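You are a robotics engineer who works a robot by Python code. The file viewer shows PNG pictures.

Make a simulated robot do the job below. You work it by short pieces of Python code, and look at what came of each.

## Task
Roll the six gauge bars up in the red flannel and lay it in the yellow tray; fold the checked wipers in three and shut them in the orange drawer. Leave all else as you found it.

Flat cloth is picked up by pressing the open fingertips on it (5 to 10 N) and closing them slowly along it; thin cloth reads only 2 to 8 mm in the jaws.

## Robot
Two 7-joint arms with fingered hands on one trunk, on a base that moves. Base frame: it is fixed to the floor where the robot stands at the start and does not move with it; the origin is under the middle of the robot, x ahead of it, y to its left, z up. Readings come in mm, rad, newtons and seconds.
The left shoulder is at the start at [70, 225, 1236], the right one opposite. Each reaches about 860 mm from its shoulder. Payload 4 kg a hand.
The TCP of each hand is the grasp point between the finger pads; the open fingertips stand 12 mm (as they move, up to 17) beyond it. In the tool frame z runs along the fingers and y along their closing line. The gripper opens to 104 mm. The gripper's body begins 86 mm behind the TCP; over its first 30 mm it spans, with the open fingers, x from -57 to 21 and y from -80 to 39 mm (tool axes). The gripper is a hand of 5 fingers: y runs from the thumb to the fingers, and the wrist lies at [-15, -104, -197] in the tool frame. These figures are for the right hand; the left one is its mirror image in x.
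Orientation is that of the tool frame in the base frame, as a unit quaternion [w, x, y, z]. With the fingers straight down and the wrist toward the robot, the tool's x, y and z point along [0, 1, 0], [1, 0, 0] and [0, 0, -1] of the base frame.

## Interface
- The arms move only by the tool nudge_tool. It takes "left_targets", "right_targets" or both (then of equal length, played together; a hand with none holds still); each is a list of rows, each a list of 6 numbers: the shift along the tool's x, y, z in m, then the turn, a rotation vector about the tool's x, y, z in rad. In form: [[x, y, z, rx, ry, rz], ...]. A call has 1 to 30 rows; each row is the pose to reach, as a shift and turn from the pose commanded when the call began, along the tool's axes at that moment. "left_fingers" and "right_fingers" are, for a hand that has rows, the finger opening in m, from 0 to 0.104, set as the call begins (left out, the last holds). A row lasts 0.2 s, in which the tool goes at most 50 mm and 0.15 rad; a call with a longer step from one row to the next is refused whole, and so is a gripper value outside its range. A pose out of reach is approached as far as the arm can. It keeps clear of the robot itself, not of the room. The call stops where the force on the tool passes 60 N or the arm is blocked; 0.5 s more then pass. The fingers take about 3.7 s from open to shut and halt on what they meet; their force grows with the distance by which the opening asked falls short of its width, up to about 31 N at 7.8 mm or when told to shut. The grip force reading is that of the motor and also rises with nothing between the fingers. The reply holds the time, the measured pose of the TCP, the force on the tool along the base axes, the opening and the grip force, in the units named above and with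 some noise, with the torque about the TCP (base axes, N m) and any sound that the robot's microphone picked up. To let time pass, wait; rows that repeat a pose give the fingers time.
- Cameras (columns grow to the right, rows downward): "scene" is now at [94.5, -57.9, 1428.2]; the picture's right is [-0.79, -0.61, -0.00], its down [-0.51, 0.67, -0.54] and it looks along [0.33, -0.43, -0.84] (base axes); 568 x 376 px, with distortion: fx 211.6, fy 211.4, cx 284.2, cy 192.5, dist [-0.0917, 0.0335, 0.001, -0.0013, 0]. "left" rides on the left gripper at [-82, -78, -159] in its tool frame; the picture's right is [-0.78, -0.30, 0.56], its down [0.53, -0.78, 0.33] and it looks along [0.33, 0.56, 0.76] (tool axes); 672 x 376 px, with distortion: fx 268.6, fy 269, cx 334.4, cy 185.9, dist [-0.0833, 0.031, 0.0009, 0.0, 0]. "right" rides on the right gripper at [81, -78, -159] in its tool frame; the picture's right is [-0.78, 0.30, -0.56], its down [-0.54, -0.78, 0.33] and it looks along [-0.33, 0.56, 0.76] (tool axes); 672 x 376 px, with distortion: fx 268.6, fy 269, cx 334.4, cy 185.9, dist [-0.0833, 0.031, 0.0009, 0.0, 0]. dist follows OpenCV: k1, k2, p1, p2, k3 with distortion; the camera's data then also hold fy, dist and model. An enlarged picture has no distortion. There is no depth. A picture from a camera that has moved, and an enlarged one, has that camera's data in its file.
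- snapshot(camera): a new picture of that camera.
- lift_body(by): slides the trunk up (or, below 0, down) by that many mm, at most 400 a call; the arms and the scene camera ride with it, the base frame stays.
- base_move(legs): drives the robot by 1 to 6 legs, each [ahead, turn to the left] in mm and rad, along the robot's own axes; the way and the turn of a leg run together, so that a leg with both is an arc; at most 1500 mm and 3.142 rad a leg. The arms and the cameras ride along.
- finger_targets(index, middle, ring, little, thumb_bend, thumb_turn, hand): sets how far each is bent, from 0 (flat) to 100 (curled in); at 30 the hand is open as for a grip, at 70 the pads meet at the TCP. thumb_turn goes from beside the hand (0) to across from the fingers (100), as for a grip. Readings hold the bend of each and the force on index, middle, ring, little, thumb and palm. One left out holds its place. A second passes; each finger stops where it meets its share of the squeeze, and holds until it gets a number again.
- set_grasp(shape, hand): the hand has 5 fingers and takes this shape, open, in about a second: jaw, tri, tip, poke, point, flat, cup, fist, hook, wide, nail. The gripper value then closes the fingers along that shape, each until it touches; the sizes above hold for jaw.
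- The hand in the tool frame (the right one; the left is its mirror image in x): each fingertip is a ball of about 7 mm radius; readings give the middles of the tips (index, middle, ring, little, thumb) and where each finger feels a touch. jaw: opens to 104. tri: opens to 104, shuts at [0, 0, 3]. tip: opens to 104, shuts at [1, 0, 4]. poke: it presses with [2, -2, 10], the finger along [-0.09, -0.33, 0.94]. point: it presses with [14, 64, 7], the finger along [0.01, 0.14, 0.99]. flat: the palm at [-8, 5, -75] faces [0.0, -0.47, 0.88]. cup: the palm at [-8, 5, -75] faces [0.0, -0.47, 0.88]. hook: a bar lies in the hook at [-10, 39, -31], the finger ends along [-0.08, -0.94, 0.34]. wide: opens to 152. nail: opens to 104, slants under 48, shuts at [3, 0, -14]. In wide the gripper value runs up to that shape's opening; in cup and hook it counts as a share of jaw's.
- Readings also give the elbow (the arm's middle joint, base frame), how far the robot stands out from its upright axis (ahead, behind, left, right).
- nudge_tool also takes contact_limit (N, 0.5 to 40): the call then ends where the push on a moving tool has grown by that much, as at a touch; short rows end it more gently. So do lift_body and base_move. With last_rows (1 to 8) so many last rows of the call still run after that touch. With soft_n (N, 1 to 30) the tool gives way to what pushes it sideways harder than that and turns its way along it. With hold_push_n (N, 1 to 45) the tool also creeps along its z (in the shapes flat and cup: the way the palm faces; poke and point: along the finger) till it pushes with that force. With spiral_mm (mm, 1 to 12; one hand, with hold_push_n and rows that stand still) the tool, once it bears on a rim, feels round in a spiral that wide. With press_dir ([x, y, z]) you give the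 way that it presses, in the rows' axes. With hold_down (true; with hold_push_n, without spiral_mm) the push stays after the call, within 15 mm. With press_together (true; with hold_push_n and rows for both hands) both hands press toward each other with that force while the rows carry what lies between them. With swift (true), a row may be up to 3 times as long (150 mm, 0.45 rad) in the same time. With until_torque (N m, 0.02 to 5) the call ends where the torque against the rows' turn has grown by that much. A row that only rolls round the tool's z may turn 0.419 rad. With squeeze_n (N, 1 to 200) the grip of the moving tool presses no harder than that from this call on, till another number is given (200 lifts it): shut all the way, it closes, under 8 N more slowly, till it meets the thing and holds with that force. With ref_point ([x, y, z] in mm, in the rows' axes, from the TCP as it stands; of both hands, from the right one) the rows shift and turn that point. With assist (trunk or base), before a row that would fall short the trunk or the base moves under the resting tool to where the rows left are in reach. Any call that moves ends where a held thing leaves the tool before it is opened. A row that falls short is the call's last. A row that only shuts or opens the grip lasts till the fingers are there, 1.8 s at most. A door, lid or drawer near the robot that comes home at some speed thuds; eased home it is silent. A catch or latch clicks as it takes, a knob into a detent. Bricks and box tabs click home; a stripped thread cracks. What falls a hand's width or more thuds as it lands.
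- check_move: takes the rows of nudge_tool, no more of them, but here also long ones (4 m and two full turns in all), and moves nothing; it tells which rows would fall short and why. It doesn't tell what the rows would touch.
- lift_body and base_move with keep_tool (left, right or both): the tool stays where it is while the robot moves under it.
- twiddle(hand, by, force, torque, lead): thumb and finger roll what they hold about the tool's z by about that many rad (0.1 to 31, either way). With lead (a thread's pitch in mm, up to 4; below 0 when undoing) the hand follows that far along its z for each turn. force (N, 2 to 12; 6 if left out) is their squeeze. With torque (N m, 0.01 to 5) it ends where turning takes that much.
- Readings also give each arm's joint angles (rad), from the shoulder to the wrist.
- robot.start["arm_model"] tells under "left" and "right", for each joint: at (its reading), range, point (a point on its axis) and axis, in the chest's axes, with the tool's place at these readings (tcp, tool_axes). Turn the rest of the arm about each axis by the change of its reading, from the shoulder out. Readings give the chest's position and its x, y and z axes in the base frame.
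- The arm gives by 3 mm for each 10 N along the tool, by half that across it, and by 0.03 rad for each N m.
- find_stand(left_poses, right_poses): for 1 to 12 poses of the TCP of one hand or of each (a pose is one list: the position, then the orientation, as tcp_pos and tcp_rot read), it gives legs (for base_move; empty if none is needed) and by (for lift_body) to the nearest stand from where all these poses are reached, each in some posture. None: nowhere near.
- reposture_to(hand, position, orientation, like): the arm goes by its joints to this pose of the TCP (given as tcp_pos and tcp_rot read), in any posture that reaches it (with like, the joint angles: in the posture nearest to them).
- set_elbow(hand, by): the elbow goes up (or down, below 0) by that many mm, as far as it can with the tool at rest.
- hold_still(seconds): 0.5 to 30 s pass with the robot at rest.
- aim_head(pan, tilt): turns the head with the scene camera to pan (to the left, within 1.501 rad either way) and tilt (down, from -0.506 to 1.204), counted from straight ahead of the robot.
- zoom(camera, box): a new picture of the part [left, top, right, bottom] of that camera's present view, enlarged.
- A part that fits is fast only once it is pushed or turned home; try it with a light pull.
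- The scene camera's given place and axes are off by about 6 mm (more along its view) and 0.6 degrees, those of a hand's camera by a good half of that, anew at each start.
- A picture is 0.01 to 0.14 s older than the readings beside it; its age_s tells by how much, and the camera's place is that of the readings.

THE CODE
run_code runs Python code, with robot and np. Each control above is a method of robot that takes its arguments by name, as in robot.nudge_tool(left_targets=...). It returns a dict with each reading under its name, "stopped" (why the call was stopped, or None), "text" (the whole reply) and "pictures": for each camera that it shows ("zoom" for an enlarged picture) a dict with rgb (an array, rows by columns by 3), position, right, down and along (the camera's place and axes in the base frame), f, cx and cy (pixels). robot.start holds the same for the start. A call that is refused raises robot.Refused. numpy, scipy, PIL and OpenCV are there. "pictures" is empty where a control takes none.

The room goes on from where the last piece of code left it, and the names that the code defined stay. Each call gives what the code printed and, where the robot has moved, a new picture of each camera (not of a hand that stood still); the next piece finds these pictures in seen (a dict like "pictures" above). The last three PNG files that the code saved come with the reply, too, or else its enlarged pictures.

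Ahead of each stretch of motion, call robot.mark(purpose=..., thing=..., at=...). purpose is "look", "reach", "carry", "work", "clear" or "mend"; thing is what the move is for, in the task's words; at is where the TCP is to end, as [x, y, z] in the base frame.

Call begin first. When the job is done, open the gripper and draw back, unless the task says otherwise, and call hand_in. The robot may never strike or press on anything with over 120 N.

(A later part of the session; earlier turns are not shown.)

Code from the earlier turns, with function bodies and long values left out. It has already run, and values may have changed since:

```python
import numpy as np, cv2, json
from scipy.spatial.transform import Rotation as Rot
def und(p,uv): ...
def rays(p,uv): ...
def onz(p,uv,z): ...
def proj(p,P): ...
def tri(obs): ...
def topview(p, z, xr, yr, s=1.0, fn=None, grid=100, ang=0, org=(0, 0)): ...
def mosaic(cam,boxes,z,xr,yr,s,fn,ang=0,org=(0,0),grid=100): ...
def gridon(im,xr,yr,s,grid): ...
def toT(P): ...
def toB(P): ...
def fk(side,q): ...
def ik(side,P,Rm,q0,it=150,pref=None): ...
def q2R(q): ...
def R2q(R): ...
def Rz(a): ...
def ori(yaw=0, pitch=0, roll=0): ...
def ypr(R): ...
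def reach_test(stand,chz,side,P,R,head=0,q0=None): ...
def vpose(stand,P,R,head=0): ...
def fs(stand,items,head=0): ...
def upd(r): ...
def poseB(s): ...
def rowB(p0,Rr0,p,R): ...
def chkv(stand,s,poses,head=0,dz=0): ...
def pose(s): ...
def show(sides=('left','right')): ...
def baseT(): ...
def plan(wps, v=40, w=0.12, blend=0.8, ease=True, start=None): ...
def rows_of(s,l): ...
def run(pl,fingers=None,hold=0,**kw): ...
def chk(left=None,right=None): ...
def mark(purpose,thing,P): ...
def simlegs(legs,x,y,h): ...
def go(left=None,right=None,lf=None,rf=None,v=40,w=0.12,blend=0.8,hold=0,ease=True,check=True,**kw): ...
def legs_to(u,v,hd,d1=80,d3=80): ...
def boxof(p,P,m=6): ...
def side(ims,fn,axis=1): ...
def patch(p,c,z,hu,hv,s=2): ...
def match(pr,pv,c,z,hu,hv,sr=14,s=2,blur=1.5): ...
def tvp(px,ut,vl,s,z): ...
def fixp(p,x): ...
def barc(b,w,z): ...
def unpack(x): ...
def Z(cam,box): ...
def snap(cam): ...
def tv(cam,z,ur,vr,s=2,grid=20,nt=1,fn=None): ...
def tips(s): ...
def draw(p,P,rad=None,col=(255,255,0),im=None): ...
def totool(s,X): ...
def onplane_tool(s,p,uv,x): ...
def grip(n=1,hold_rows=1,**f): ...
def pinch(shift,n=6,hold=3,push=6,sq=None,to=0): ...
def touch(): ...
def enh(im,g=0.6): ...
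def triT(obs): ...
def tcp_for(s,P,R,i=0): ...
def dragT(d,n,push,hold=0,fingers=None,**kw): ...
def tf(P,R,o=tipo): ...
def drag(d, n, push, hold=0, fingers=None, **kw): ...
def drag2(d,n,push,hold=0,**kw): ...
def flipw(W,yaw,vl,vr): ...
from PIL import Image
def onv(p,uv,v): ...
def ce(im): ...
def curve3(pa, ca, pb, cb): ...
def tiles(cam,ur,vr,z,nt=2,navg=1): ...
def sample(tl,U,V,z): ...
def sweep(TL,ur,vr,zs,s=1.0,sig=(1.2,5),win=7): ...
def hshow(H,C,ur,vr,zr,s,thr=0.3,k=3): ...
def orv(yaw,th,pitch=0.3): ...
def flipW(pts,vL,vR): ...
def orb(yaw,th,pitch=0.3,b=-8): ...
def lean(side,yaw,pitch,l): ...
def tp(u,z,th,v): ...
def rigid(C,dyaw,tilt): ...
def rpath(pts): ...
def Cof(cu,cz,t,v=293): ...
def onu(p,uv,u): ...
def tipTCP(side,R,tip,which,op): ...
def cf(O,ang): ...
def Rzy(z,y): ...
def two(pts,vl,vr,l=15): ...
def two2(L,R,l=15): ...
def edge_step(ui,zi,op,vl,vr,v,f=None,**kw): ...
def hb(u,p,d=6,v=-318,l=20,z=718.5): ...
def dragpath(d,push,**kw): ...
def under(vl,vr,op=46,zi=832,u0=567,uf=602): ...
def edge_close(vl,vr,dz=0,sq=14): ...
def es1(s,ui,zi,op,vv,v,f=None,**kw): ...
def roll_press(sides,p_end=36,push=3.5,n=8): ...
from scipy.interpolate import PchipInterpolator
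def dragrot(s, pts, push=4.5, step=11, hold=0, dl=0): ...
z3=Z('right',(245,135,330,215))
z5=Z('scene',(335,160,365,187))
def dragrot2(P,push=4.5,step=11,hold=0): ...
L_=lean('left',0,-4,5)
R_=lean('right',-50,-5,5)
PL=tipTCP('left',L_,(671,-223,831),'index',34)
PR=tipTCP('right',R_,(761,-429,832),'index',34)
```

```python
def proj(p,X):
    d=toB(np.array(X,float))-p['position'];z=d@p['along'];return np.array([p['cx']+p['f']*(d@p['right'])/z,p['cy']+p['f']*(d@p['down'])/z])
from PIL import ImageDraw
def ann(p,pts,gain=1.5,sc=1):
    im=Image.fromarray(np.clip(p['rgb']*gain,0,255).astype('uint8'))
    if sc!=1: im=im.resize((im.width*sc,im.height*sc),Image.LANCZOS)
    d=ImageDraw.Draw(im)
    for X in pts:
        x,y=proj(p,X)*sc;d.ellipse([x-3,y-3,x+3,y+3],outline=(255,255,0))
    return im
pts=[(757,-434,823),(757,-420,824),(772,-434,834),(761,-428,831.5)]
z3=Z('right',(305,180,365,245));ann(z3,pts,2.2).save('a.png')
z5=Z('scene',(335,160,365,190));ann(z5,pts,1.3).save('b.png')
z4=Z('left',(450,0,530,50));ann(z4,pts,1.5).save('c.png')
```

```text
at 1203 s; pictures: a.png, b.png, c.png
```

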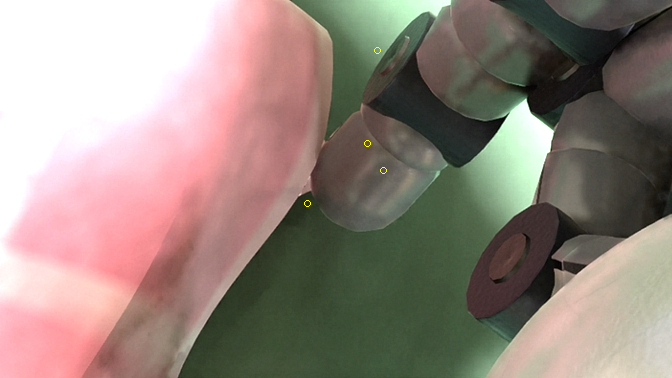

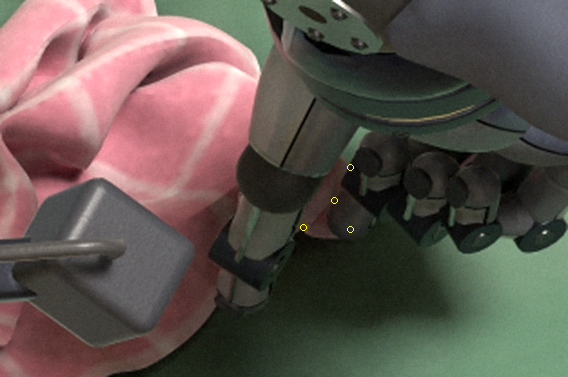

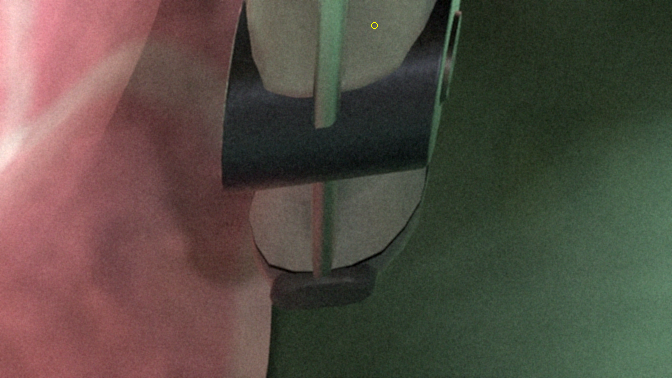

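```python
mark('work','pink checked wiper, spread near hem',(610,-285,834))
drag2({'left':(0,0,0),'right':(2,2.5,-1)},4,4.5);print(tips('left')[[0,4]].round(1),tips('right')[[0,4]].round(1))
dragrot2({'left':[(668,-200,0),(655,-160,0),(632,-122,0)],'right':[(735,-445,-40),(690,-450,-22),(625,-447,0)]},push=4.5,step=9);show()
print(tips('left')[[0,4]].round(1),tips('right')[[0,4]].round(1))
tv('scene',826,(560,900),(-520,-60),s=2.2,grid=20,nt=2,fn='a.png')
side([Z('left',(290,160,390,270))['rgb'],Z('right',(290,160,390,270))['rgb']],'b.png',0)
```

```text
[[ 670.3 -222.6  828.5]
 [ 621.4 -222.4  832.9]] [[ 763.2 -425.8  827.7]
 [ 730.9 -389.5  832.6]]
t 1208.1 stopped None
left [ 608.9 -122.8  834.3] ypr [-0.  -3.7 -5.4] open 34.3 grip 0.1 F [ 2.1 -1.1  5. ] ff [0.0, 0.0, 0.1, 0.1, 0.0, 0.1] elb [365. 168. 950.] q [0.62, 0.41, -0.96, 1.91, 0.3, -1.53, 1.05]
right [ 602.7 -446.7  833.6] ypr [-0.1 -4.4  5.2] open 35.1 grip 0.1 F [ 1.  -0.8  3.4] ff [0.0, 0.0, 0.0, 0.0, 0.1, 0.1] elb [ 308. -694. 1125.] q [1.08, 1.17, -1.5, 1.99, 0.74, -0.91, 1.13]
  > left joints allow a turn about the tool's z of: [3.84, -0.698]
  > right joints allow a turn about the tool's z of: [2.269, -0.524]
[[ 632.8 -123.   828.7]
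 [ 583.9 -122.6  833. ]] [[ 626.5 -446.5  828.8]
 [ 577.2 -446.9  832.6]]
Traceback (most recent call last):
  File "code417", line 5, in <module>
    tv('scene',826,(560,900),(-520,-60),s=2.2,grid=20,nt=2,fn='a.png')
    ~~^^^^^^^^^^^^^^^^^^^^^^^^^^^^^^^^^^^^^^^^^^^^^^^^^^^^^^^^^^^^^^^^
  File "code19", line 7, in tv
    def tv(cam,z,ur,vr,s=2,grid=20,nt=1,fn=None): return _tv(cam,z,ur,vr,s,grid,nt,fn,snap(cam))
                                                         ~~~^^^^^^^^^^^^^^^^^^^^^^^^^^^^^^^^^^^^
  File "code16", line 8, in tv
    im=topview(base,z,ur,vr,s,None,0,A)
  File "code5", line 16, in topview
    uv[bad]=-10
    ~~^^^^^
IndexError: boolean index did not match indexed array along axis 0; size of axis is 2 but size of corresponding boolean axis is 756976
at 1208 s; pictures: scene, right, left
```

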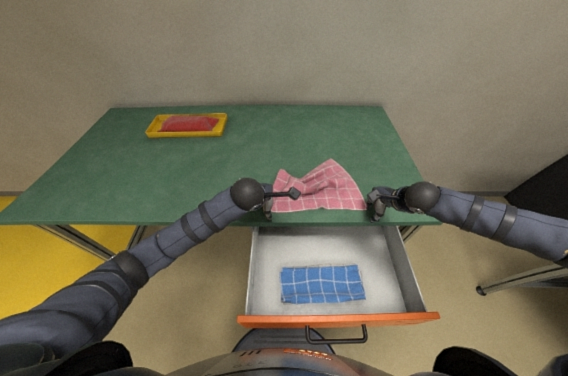

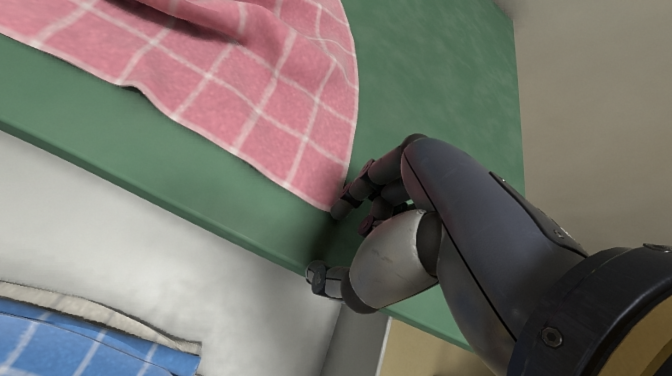

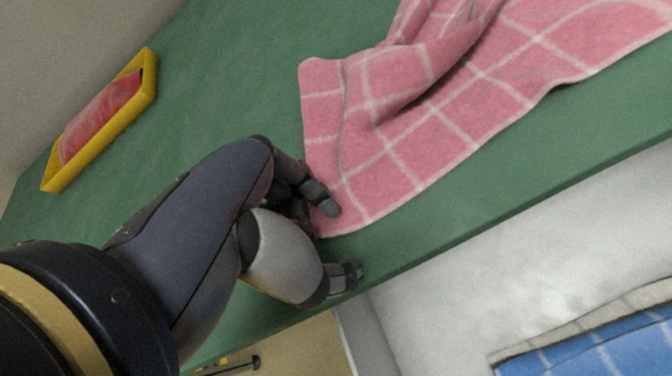

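```python
import linecache,re
proj1=proj
srcs={}
for i in range(1,420):
    l=linecache.getlines('code%d'%i)
    if l and any(x.startswith('def proj(') for x in l): srcs[i]=''.join(l)
print(list(srcs))
for i,s_ in srcs.items():
    m=re.search(r'def proj\(.*?(?=\n\S)',s_,re.S);print(i,m.group(0))
```

```text
[3, 416]
3 def proj(p,P):
    P=np.atleast_2d(np.array(P,float))-p['position']
    x=P@p['right'];y=P@p['down'];z=P@p['along']
    x=x/z;y=y/z
    if 'dist' in p:
        k1,k2,p1,p2,k3=p['dist'];r2=x*x+y*y
        s=1+k1*r2+k2*r2*r2+k3*r2**3
        x,y=x*s+2*p1*x*y+p2*(r2+2*x*x), y*s+p1*(r2+2*y*y)+2*p2*x*y
    return np.c_[x*p['f']+p['cx'],y*p.get('fy',p['f'])+p['cy']]
416 def proj(p,X):
    d=toB(np.array(X,float))-p['position'];z=d@p['along'];return np.array([p['cx']+p['f']*(d@p['right'])/z,p['cy']+p['f']*(d@p['down'])/z])
at 1208 s; pictures: none, as the robot has not moved
```

```python
exec(re.search(r'def proj\(.*?(?=\n\S)',srcs[3],re.S).group(0))
def ann(p,pts,gain=1.5,sc=1):
    im=Image.fromarray(np.clip(p['rgb']*gain,0,255).astype('uint8'))
    if sc!=1: im=im.resize((im.width*sc,im.height*sc),Image.LANCZOS)
    d=ImageDraw.Draw(im)
    for X in pts:
        x,y=proj(p,toB(np.array(X,float)))[0]*sc;d.ellipse([x-3,y-3,x+3,y+3],outline=(255,255,0))
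    return im
tv('scene',826,(560,900),(-520,-60),s=2.2,grid=20,nt=2,fn='a.png')
side([Z('left',(290,160,390,270))['rgb'],Z('right',(290,160,390,270))['rgb']],'b.png',0)
z4=Z('left',(285,0,520,140));Image.fromarray(z4['rgb']).resize((1344,756),Image.LANCZOS).save('c.png')
```

```text
at 1208 s; pictures: a.png, b.png, c.png
```

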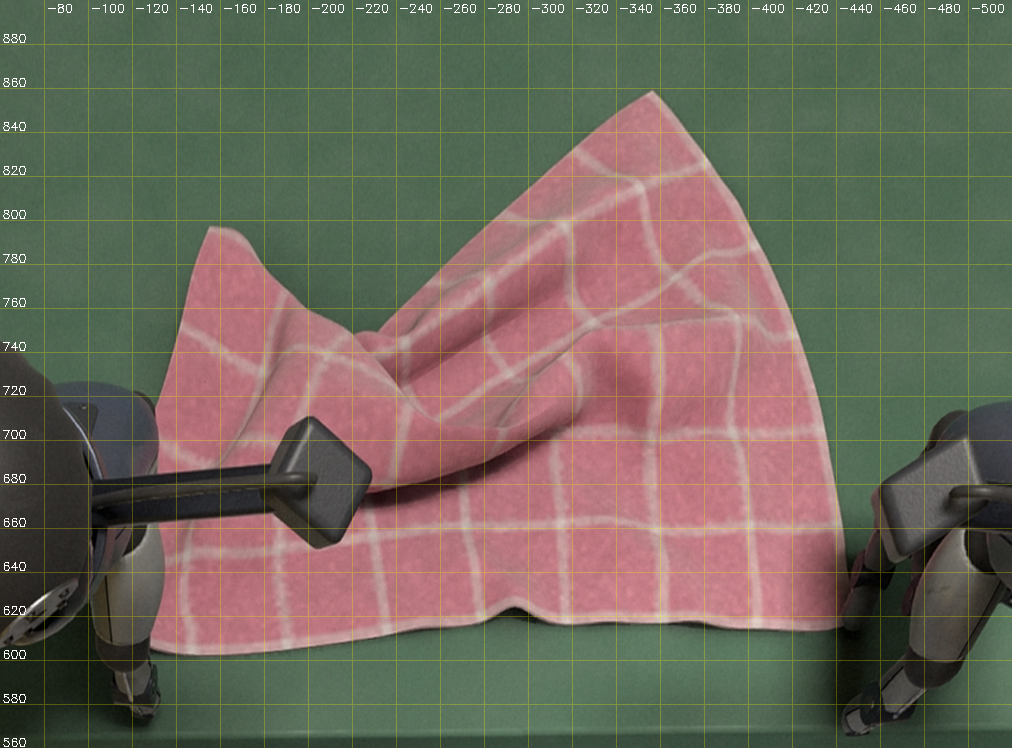

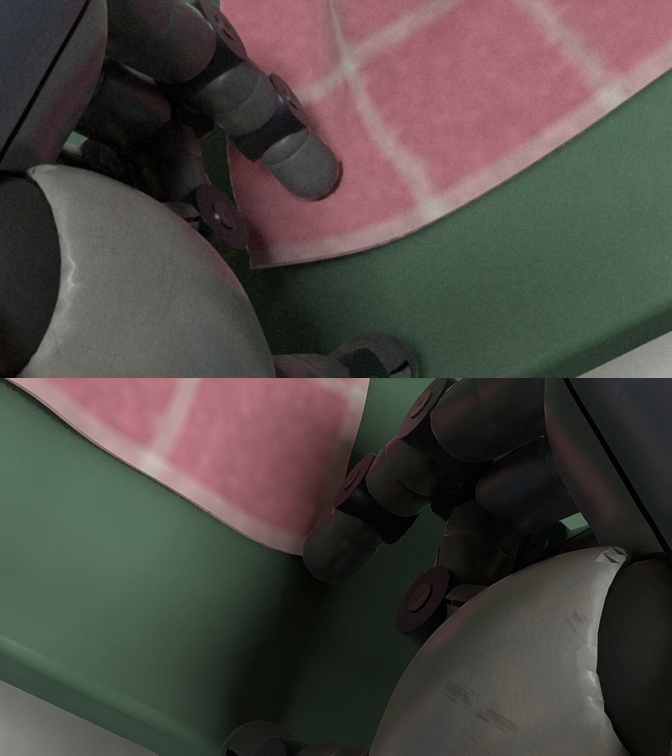

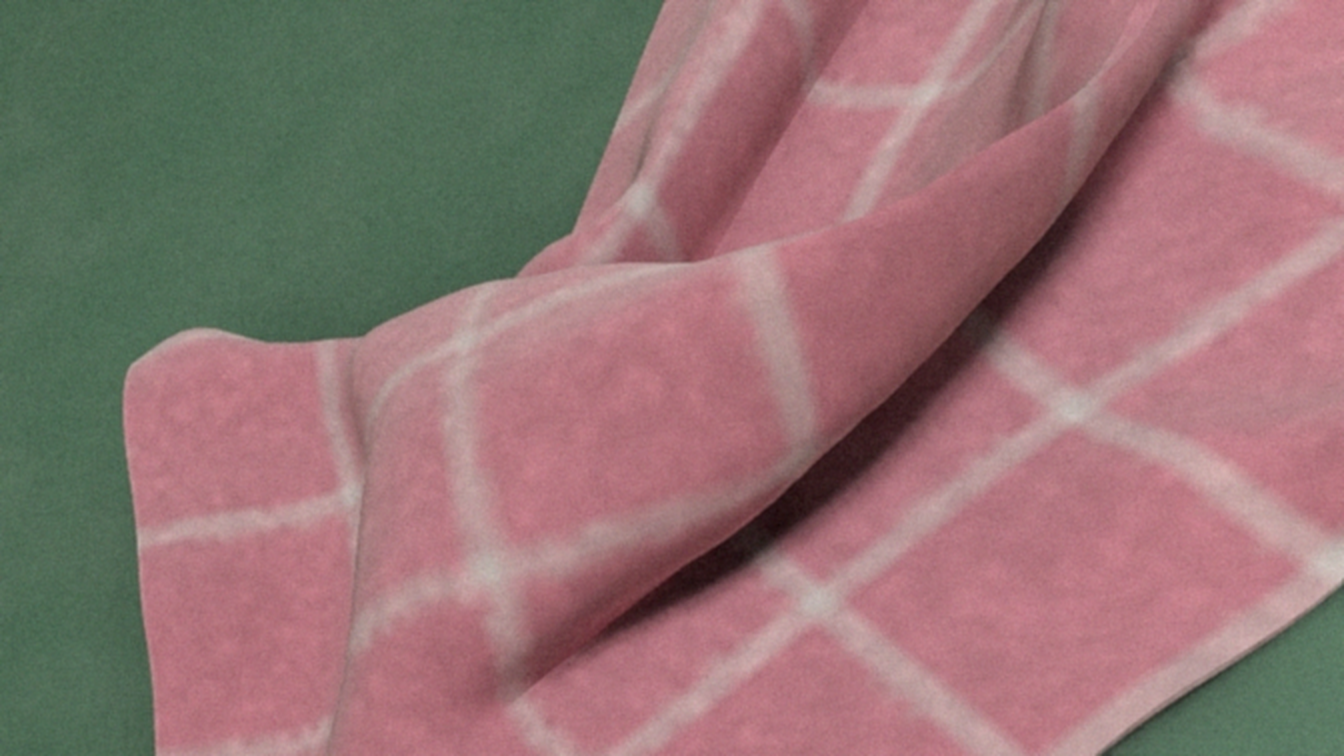

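```python
from scipy.optimize import minimize_scalar
from matplotlib.path import Path as MPath
```

```text
Traceback (most recent call last):
  File "code420", line 2, in <module>
    from matplotlib.path import Path as MPath
ModuleNotFoundError: No module named 'matplotlib'
at 1208 s; pictures: none, as the robot has not moved
```

```python
import cv2
from scipy.optimize import minimize_scalar
poly=np.array([(606,-102),(603,-160),(616,-260),(614,-446),(700,-433),(790,-404),(858,-356),(800,-280),(748,-228),(795,-155),(700,-128)],float)
G=np.array([(u,v) for u in range(600,870,12) for v in range(-450,-95,12) if cv2.pointPolygonTest(poly.astype('float32'),(float(u),float(v)),False)>=0],float)
Wt=np.where((G[:,0]>675)&(G[:,1]>-320),2.3,1.0)
KP={'A':(606,-102),'C':(614,-446),'D':(858,-356),'Bf':(795,-155)}
def simdrag(state,pt,path,ds=5):
    th,t=state;pt=np.array(pt,float);log=[]
    Rm=lambda a:np.array([[np.cos(a),-np.sin(a)],[np.sin(a),np.cos(a)]])
    f=Rm(th)@pt+t;minu=1e9
    for q in path:
        q=np.array(q,float);n=max(1,int(np.linalg.norm(q-f)/ds));d=(q-f)/n
        for i in range(n):
            r=G@Rm(th).T+t-f;perp=np.c_[-r[:,1],r[:,0]]
            w=minimize_scalar(lambda w:(Wt*np.linalg.norm(d+w*perp,axis=1)).sum(),bounds=(-0.1,0.1),method='bounded').x
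            th+=w;f=f+d;t=f-Rm(th)@pt;minu=min(minu,(poly@Rm(th).T+t)[:,0].min())
        print('  at',f.round(),'rot',round(np.degrees(th)),{k:(Rm(th)@np.array(v)+t).round().astype(int).tolist() for k,v in KP.items()},'minu',round(minu))
    return th,t
s0=(0,np.zeros(2))
print('plan1');s1=simdrag(s0,(632,-123),[(660,-60),(740,10),(860,60)])
print('plan2');s2=simdrag(s0,(835,-358),[(900,-420),(890,-490),(820,-520),(740,-490),(660,-420),(610,-360)])
```

```text
plan1
  at [660. -60.] rot -14 {'A': [640, -33], 'C': [566, -370], 'D': [825, -340], 'Bf': [811, -130]} minu 566
  at [740.  10.] rot -36 {'A': [732, 42], 'C': [533, -239], 'D': [783, -312], 'Bf': [852, -113]} minu 533
  at [860.  60.] rot -62 {'A': [866, 93], 'C': [566, -75], 'D': [759, -249], 'Bf': [908, -99]} minu 533
plan2
  at [ 900. -420.] rot -3 {'A': [685, -152], 'C': [675, -496], 'D': [923, -419], 'Bf': [871, -215]} minu 608
  at [ 890. -490.] rot -20 {'A': [762, -171], 'C': [652, -498], 'D': [912, -496], 'Bf': [921, -285]} minu 608
  at [ 820. -520.] rot -40 {'A': [810, -177], 'C': [594, -445], 'D': [839, -533], 'Bf': [920, -339]} minu 594
  at [ 740. -490.] rot -62 {'A': [857, -167], 'C': [558, -337], 'D': [753, -509], 'Bf': [900, -358]} minu 558
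  at [ 660. -420.] rot -89 {'A': [911, -185], 'C': [567, -201], 'D': [663, -443], 'Bf': [862, -375]} minu 556
  at [ 610. -360.] rot -109 {'A': [927, -229], 'C': [600, -122], 'D': [604, -382], 'Bf': [815, -390]} minu 556
at 1208 s; pictures: none, as the robot has not moved
```

```python
R_=lean('right',8,-7,5);L_=lean('left',0,-4,5)
PR=tipTCP('right',R_,(826,-347,832),'index',34)
mark('reach','pink checked wiper, far corner',PR)
pr_,Rr=pose('right');pl_,Rl=pose('left')
go(right=[(pr_+[5,-3,30],Rr),((720,-400,885),R_),(PR+[0,0,32],R_),(PR,R_)],left=[(pl_+[0,5,25],Rl),(pl_+[0,15,42],Rl),(pl_+[0,22,48],Rl),(pl_+[0,25,50],Rl)],v=28,hold=1,blend=0.6);show(['right'])
print(tips('right')[[0,4]].round(1))
z3=Z('right',(250,130,420,300));Image.fromarray(z3['rgb']).save('a.png')
chk(right=[(tipTCP('right',lean('right',y,-7,5),(u,v,828),'index',34),lean('right',y,-7,5)) for u,v,y in [(890,-405,-5),(885,-475,-8),(820,-510,-8)]])
```

```text
t 1210.9 stopped None
right [ 801.3 -349.9  835.3] ypr [ 8.3 -7.2  5.3] open 33.9 grip 0.0 F [ 0.8 -0.1 -0.9] ff [0.0, 0.0, 0.0, 0.1, 0.1, 0.0] elb [ 460. -540. 1102.] q [1.24, 0.5, -1.46, 1.06, 1.17, -0.89, 0.53]
  > left joints allow a turn about the tool's z of: [4.014, -0.524]
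  > right joints allow a turn about the tool's z of: [1.396, -0.873]
[[ 824.4 -347.   828.8]
 [ 776.2 -353.8  835.6]]
chk: every row is in reach
at 1211 s; pictures: scene, right, left, a.png
```

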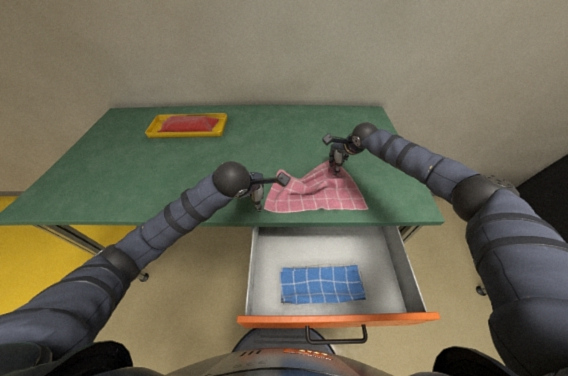

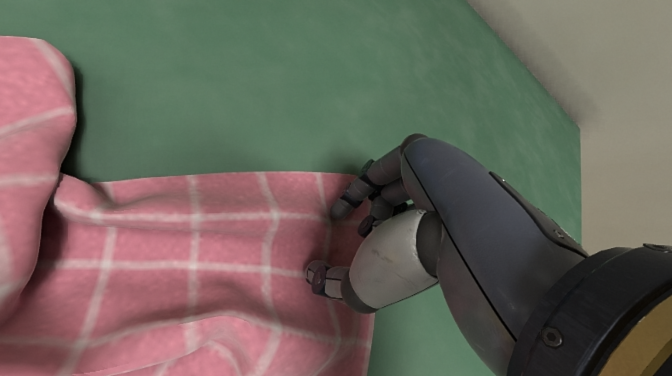

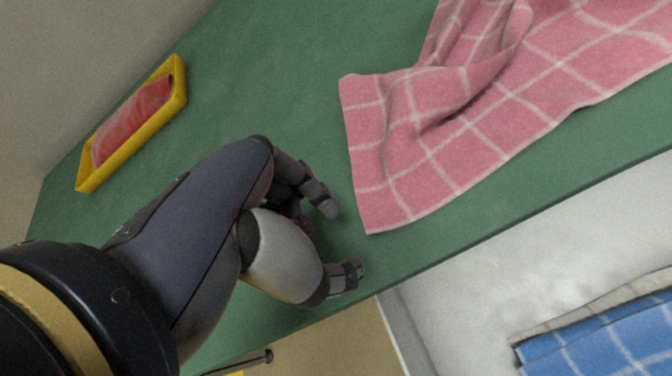

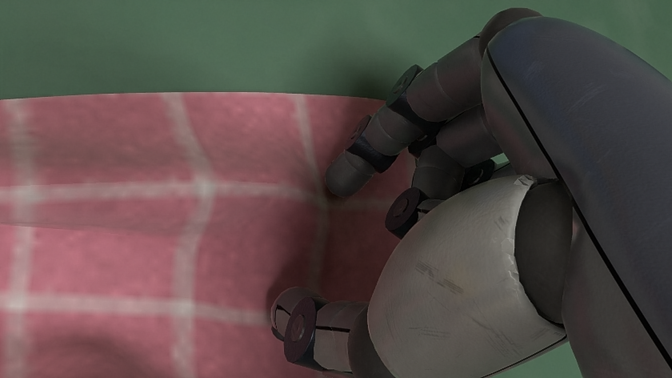

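```python
mark('work','pink checked wiper, turn short hem to the edge',(720,-485,835))
drag2({'right':(0,0,0)},2,4.5)
dragrot('right',[(870,-385,0),(892,-430,-5),(875,-485,-8),(815,-512,-8),(745,-488,-4)],push=4.5,step=11);show(['right']);print(tips('right')[[0,4]].round(1))
tv('scene',826,(540,980),(-560,-80),s=2,grid=20,nt=2,fn='a.png')
```

```text
t 1218.0 stopped None
right [ 722.9 -488.3  834.5] ypr [-4.1 -6.7  5.1] open 35.1 grip 0.1 F [ 0.8 -1.   3.9] ff [0.1, 0.0, 0.0, 0.1, 0.1, 0.0] elb [ 368. -651. 1103.] q [1.1, 0.93, -1.35, 1.46, 1.02, -0.92, 0.75]
  > right joints allow a turn about the tool's z of: [2.094, -1.571]
[[ 746.6 -490.   827.8]
 [ 697.5 -486.7  834.5]]
at 1218 s; pictures: scene, right, a.png
```

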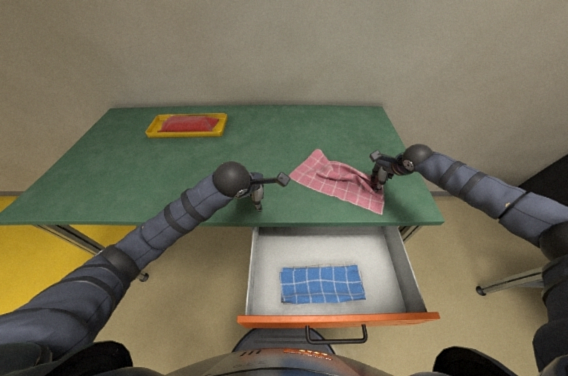

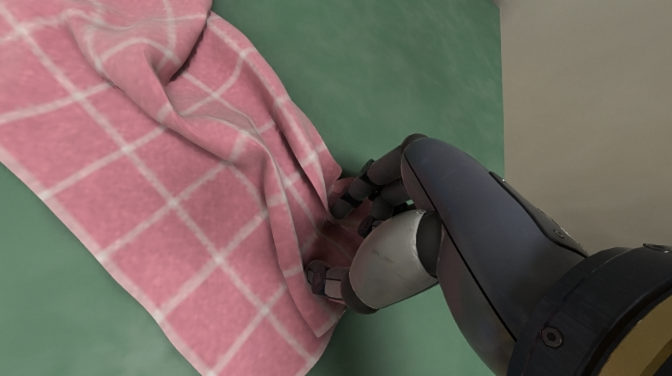

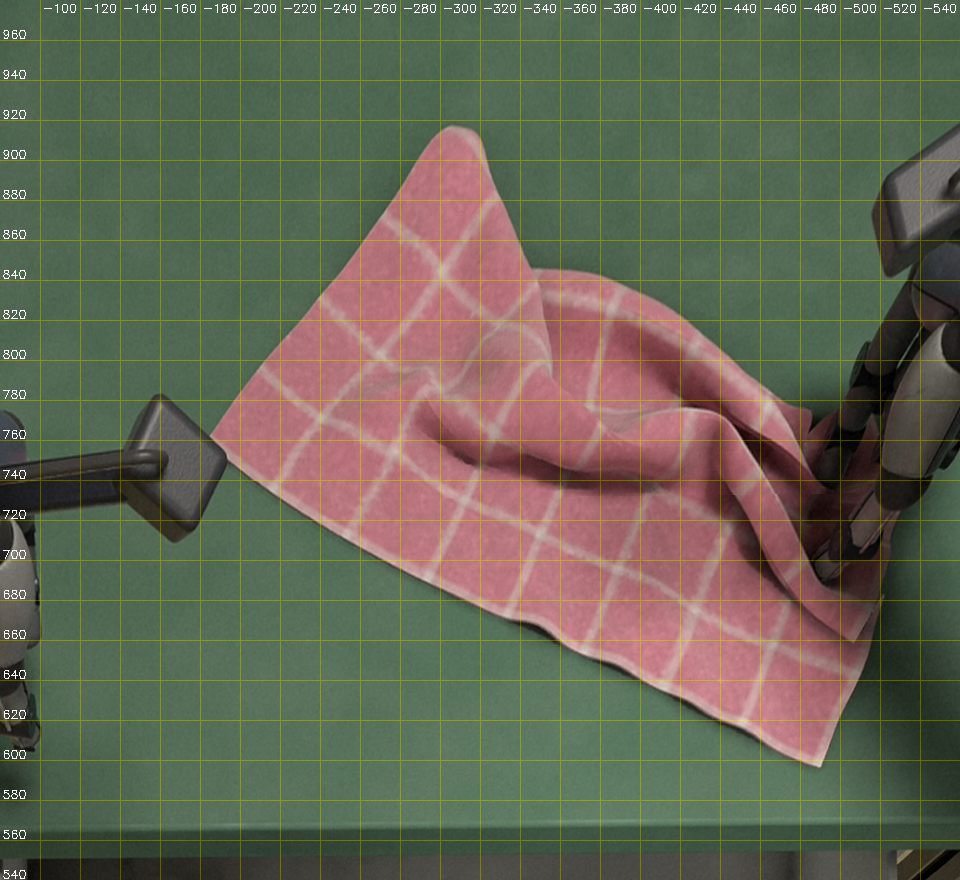

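```python
L_=lean('left',0,-5,5)
PL=tipTCP('left',L_,(770,-212,831),'index',34)
mark('reach','pink checked wiper, left corner',PL)
go(left=[(PL+[-10,8,35],L_),(PL,L_)],v=28,hold=1,blend=0.6)
drag2({'left':(0,0,0),'right':(0,0,0)},2,4.5);print(tips('left')[[0,4]].round(1),tips('right')[[0,4]].round(1))
mark('work','pink checked wiper, turn short hem to the edge',(855,-135,834))
dragrot2({'left':[(820,-165,0),(868,-140,0),(880,-118,0)],'right':[(748,-492,-3),(745,-480,-2),(722,-445,0)]},push=4.5,step=9);show()
print(tips('left')[[0,4]].round(1),tips('right')[[0,4]].round(1))
tv('scene',826,(540,980),(-560,-80),s=2,grid=20,nt=2,fn='a.png')
```

```text
[[ 768.  -212.7  829.7]
 [ 721.1 -211.9  834.2]] [[ 746.1 -489.7  828.3]
 [ 697.  -486.4  835. ]]
t 1225.7 stopped None
left [ 858.9 -119.4  834.9] ypr [-0.2 -4.4 -5.2] open 34.7 grip 0.0 F [ 1.9 -0.7  4.8] ff [0.1, 0.0, 0.0, 0.0, 0.1, 0.1] elb [ 481.   19. 1074.] q [1.15, -0.06, -0.82, 0.47, 0.54, -0.95, 0.48]
right [ 697.4 -445.5  835. ] ypr [ 0.1 -7.   5.2] open 33.9 grip 0.0 F [ 0.6 -1.6  4.4] ff [0.0, 0.0, 0.1, 0.0, 0.1, 0.1] elb [ 366. -651. 1098.] q [1.08, 0.93, -1.35, 1.6, 0.96, -0.96, 0.82]
  > left joints allow a turn about the tool's z of: [0.349, -0.349]
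  > right joints allow a turn about the tool's z of: [2.443, -1.92]
[[ 882.5 -120.5  828.8]
 [ 833.9 -119.1  833.9]] [[ 721.  -445.5  828.1]
 [ 671.9 -445.8  835.2]]
at 1226 s; pictures: scene, right, left, a.png
```

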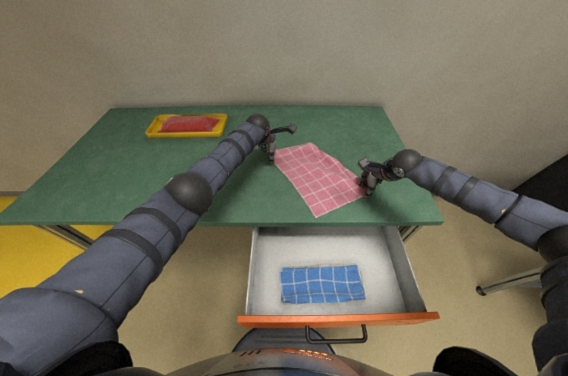

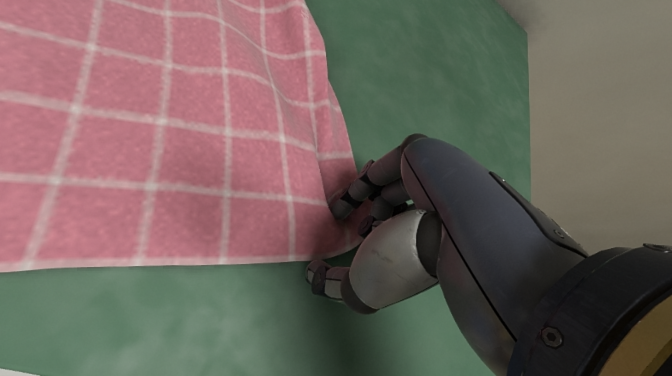

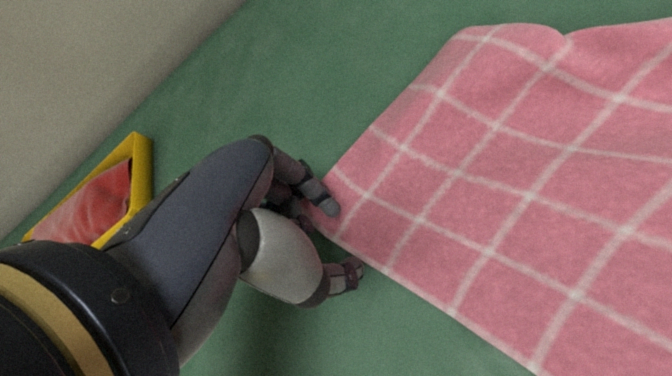

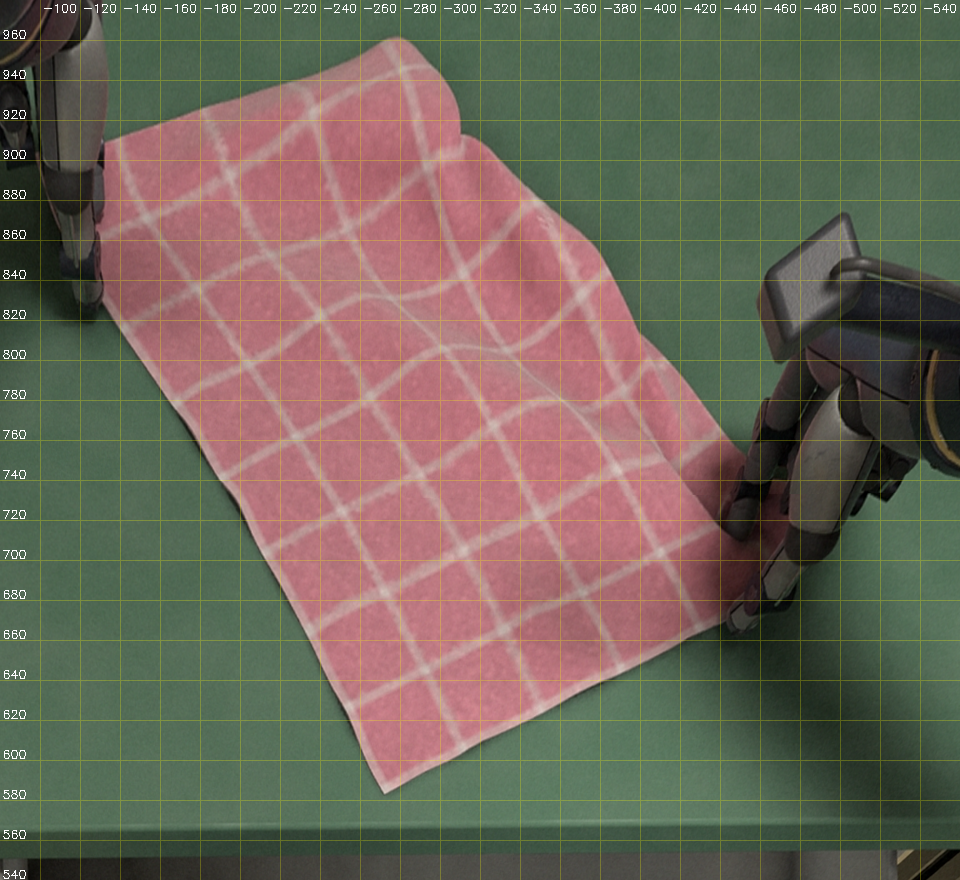

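```python
mark('work','pink checked wiper, turn short hem to the edge',(580,-293,835))
dragrot2({'left':[(885,-103,0),(887,-86,0),(888,-70,0)],'right':[(677,-400,0),(635,-347,0),(602,-293,0)]},push=4.5,step=10);show()
print(tips('left')[[0,4]].round(1),tips('right')[[0,4]].round(1))
tv('scene',824,(520,960),(-420,20),s=2,grid=20,nt=2,fn='a.png')
tv('right',823,(520,700),(-360,-140),s=4,grid=10,nt=1,fn='b.png')
```

```text
t 1230.6 stopped None
left [864.5 -69.8 834.8] ypr [-0.3 -4.4 -5.1] open 34.7 grip 0.1 F [ 1.7 -2.5  5.1] ff [0.1, 0.1, 0.0, 0.0, 0.0, 0.1] elb [ 479.   51. 1067.] q [1.13, 0.04, -0.78, 0.53, 0.58, -0.96, 0.4]
right [ 578.4 -293.3  835.6] ypr [-0.1 -6.9  5.2] open 32.8 grip 0.1 F [ 0.9 -2.   5.3] ff [0.0, 0.0, 0.0, 0.0, 0.0, 0.1] elb [ 384. -613. 1054.] q [0.96, 0.77, -1.37, 2.06, 0.59, -1.33, 1.34]
  > left joints allow a turn about the tool's z of: [0.349, -0.349]
  > right joints allow a turn about the tool's z of: [1.745, -4.014]
[[888.1 -70.9 828.6]
 [839.4 -69.4 833.8]] [[ 603.4 -293.6  828.1]
 [ 552.9 -293.4  835.7]]
at 1231 s; pictures: scene, right, left, a.png, b.png
```

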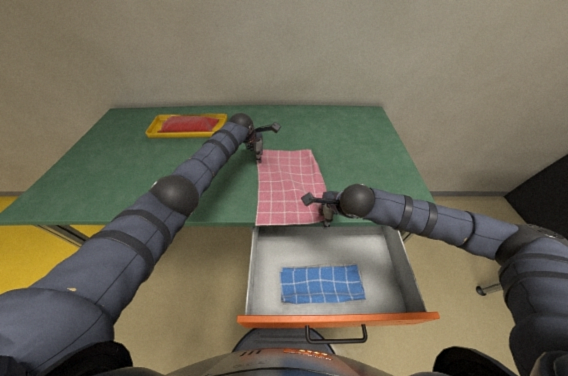

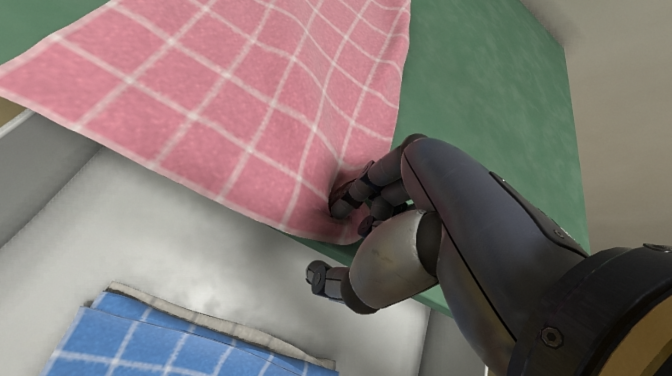

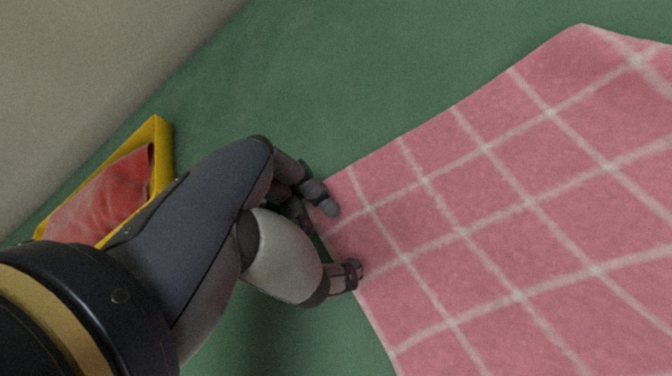

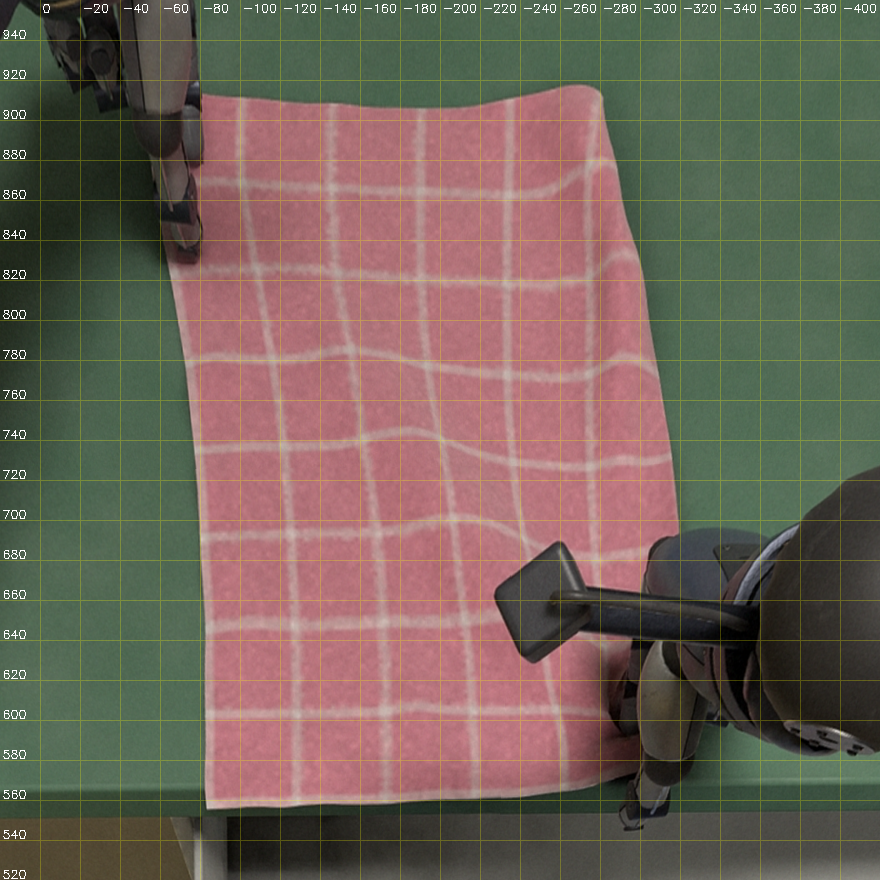

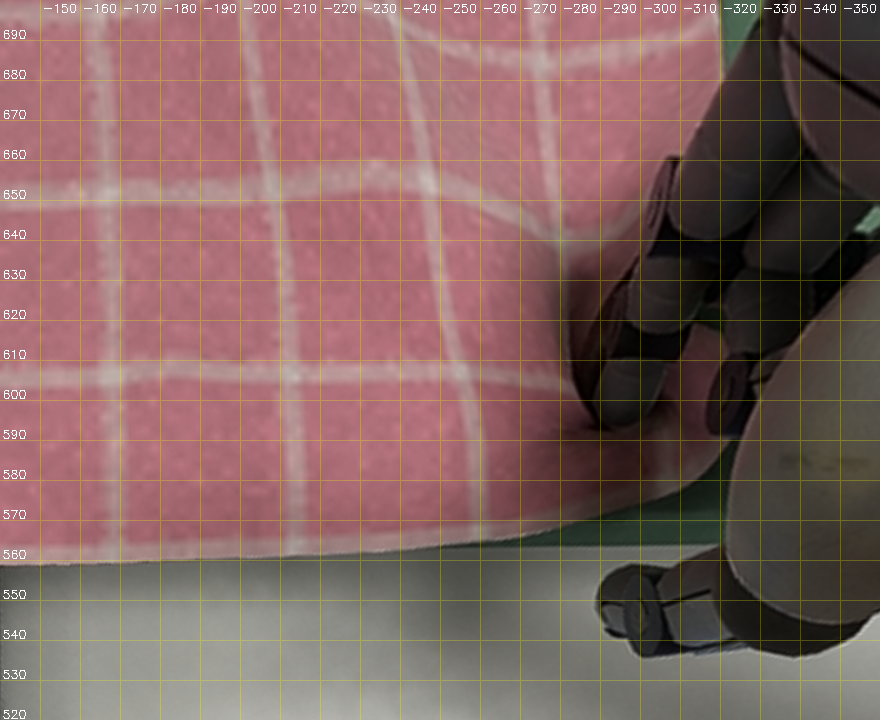

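```python
L_=lean('left',0,-5,5);R_=lean('right',0,-5,5)
PL=tipTCP('left',L_,(587,-104,852),'index',34);PR=tipTCP('right',R_,(592,-328,856),'index',34)
mark('reach','pink checked wiper, near corners',PL-[0,0,22])
pr_,Rr=pose('right');pl_,Rl=pose('left')
go(left=[(pl_+[-8,0,28],Rl),((700,-88,880),L_),(PL,L_)],right=[(pr_+[0,0,22],Rr),(pr_+[-5,-15,28],R_),(PR,R_)],lf=34,rf=34,v=34,hold=2,blend=0.6);show()
tv('right',823,(520,700),(-380,-160),s=4,grid=10,nt=1,fn='b.png')
tv('left',823,(520,700),(-260,-50),s=4,grid=10,nt=1,fn='a.png')
z5=Z('scene',(245,135,345,235));Image.fromarray(z5['rgb']).save('c.png')
```

```text
t 1233.5 stopped None
left [ 562.8 -104.1  857. ] ypr [ 0.5 -5.7 -4.9] open 33.9 grip 0.1 F [ 1.7  0.1 -0.5] ff [0.1, 0.0, 0.0, 0.0, 0.1, 0.0] elb [345. 181. 943.] q [0.55, 0.45, -0.89, 2.1, 0.32, -1.68, 1.05]
right [ 568.4 -327.5  859. ] ypr [-0.  -5.2  5.2] open 32.8 grip 0.1 F [ 0.1 -0.4  0. ] ff [0.0, 0.1, 0.1, 0.1, 0.0, 0.0] elb [ 360. -645. 1072.] q [0.95, 0.9, -1.33, 2.17, 0.62, -1.32, 1.32]
  > left joints allow a turn about the tool's z of: [4.189, -0.524]
  > right joints allow a turn about the tool's z of: [1.745, -4.014]
at 1234 s; pictures: scene, right, left, b.png, a.png, c.png
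```

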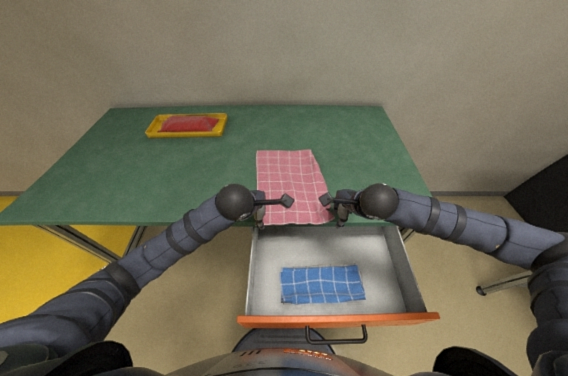

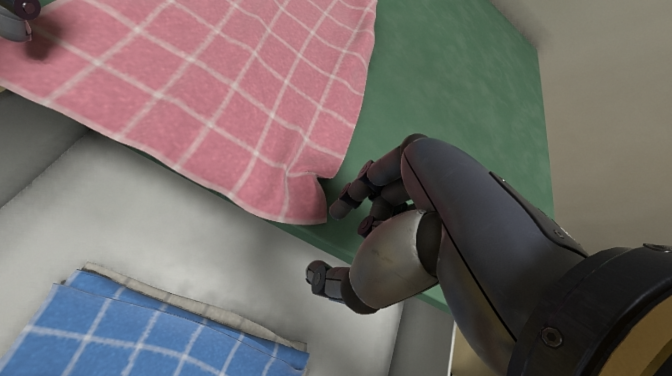

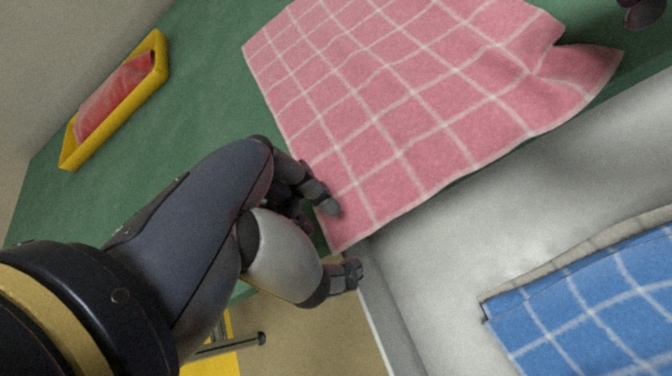

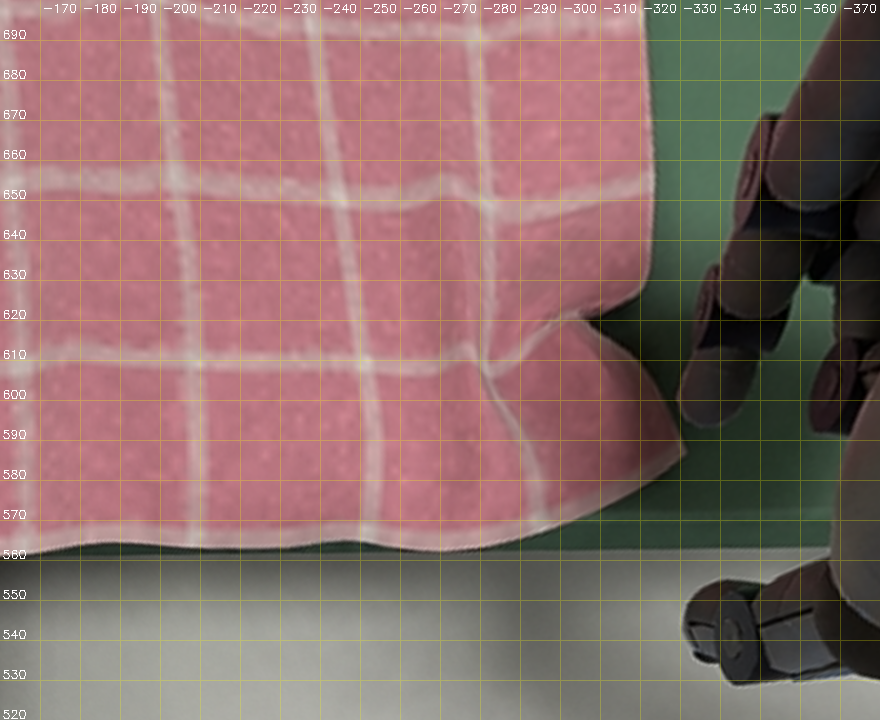

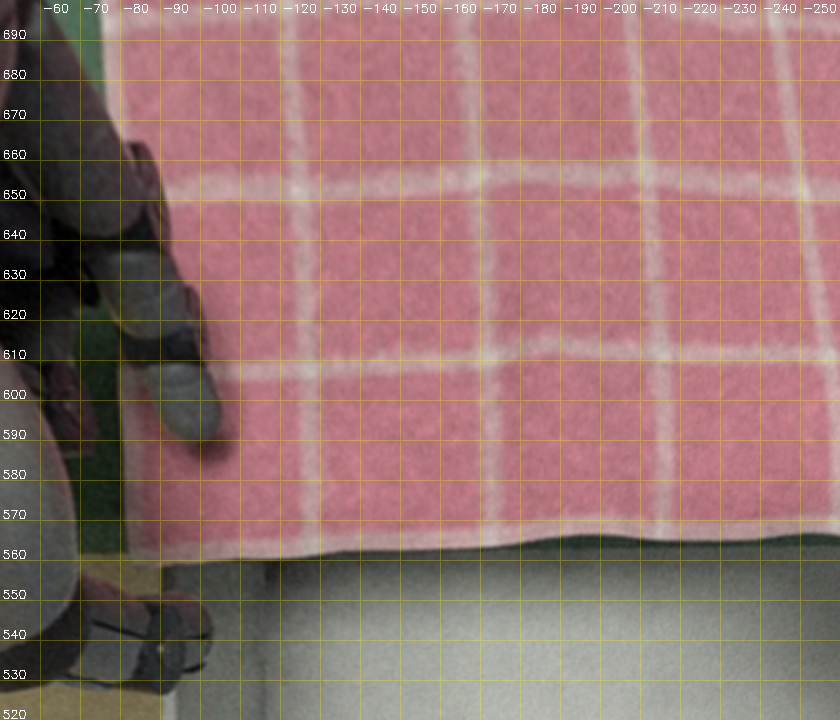

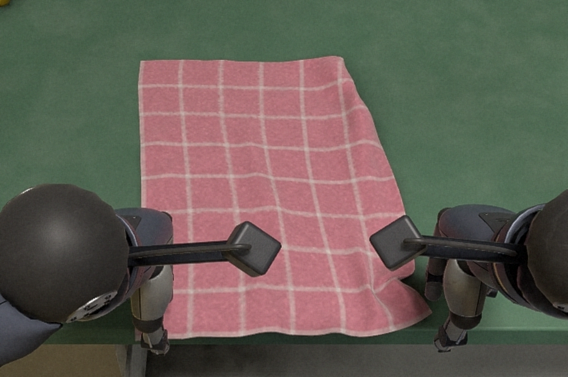

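```python
R_=lean('right',22,-5,5)
PL=tipTCP('left',L_,(587,-102,830.5),'index',34);PR=tipTCP('right',R_,(598,-302,831),'index',34)
go(left=[(PL+[0,0,14],L_),(PL,L_)],right=[(PR+[0,-4,16],R_),(PR,R_)],v=14,w=0.12,hold=0,blend=0.5)
drag2({'left':(0,0,0),'right':(0,0,0)},3,4.5);print(tips('left')[[0,4]].round(1),tips('right')[[0,4]].round(1))
mark('work','pink checked wiper, near hem over the edge',(553,-215,834))
dragrot2({'left':[(577,-101,0)],'right':[(576,-328,0)]},push=4.5,step=6,hold=1);show()
print(tips('left')[[0,4]].round(1),tips('right')[[0,4]].round(1))
tv('right',823,(520,700),(-380,-160),s=4,grid=10,nt=1,fn='b.png')
tv('left',823,(520,700),(-260,-50),s=4,grid=10,nt=1,fn='a.png')
```

```text
[[ 587.8 -101.3  829.6]
 [ 538.5 -101.2  833.3]] [[ 597.8 -301.9  828.3]
 [ 553.3 -320.4  833. ]]
t 1238.6 stopped None
left [ 552.2 -101.9  834.5] ypr [-0.5 -4.5 -5.1] open 33.9 grip 0.1 F [ 2.6 -0.6  5.1] ff [0.1, 0.1, 0.1, 0.0, 0.1, 0.0] elb [326. 190. 937.] q [0.49, 0.48, -0.92, 2.11, 0.26, -1.6, 1.05]
right [ 552.9 -326.1  834.2] ypr [ 0.8 -4.4  4.8] open 33.5 grip 0.2 F [0.9 3.4 6.4] ff [0.1, 0.0, 0.0, 0.0, 0.0, 0.0] elb [ 347. -646. 1058.] q [0.87, 0.91, -1.34, 2.18, 0.51, -1.29, 1.34]
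  > left joints allow a turn about the tool's z of: [4.189, -0.524]
  > right joints allow a turn about the tool's z of: [1.745, -4.014]
[[ 575.3 -103.8  828.8]
 [ 527.2 -101.5  833.5]] [[ 575.6 -325.4  828.7]
 [ 527.4 -326.7  833.2]]
at 1239 s; pictures: scene, right, left, b.png, a.png
```

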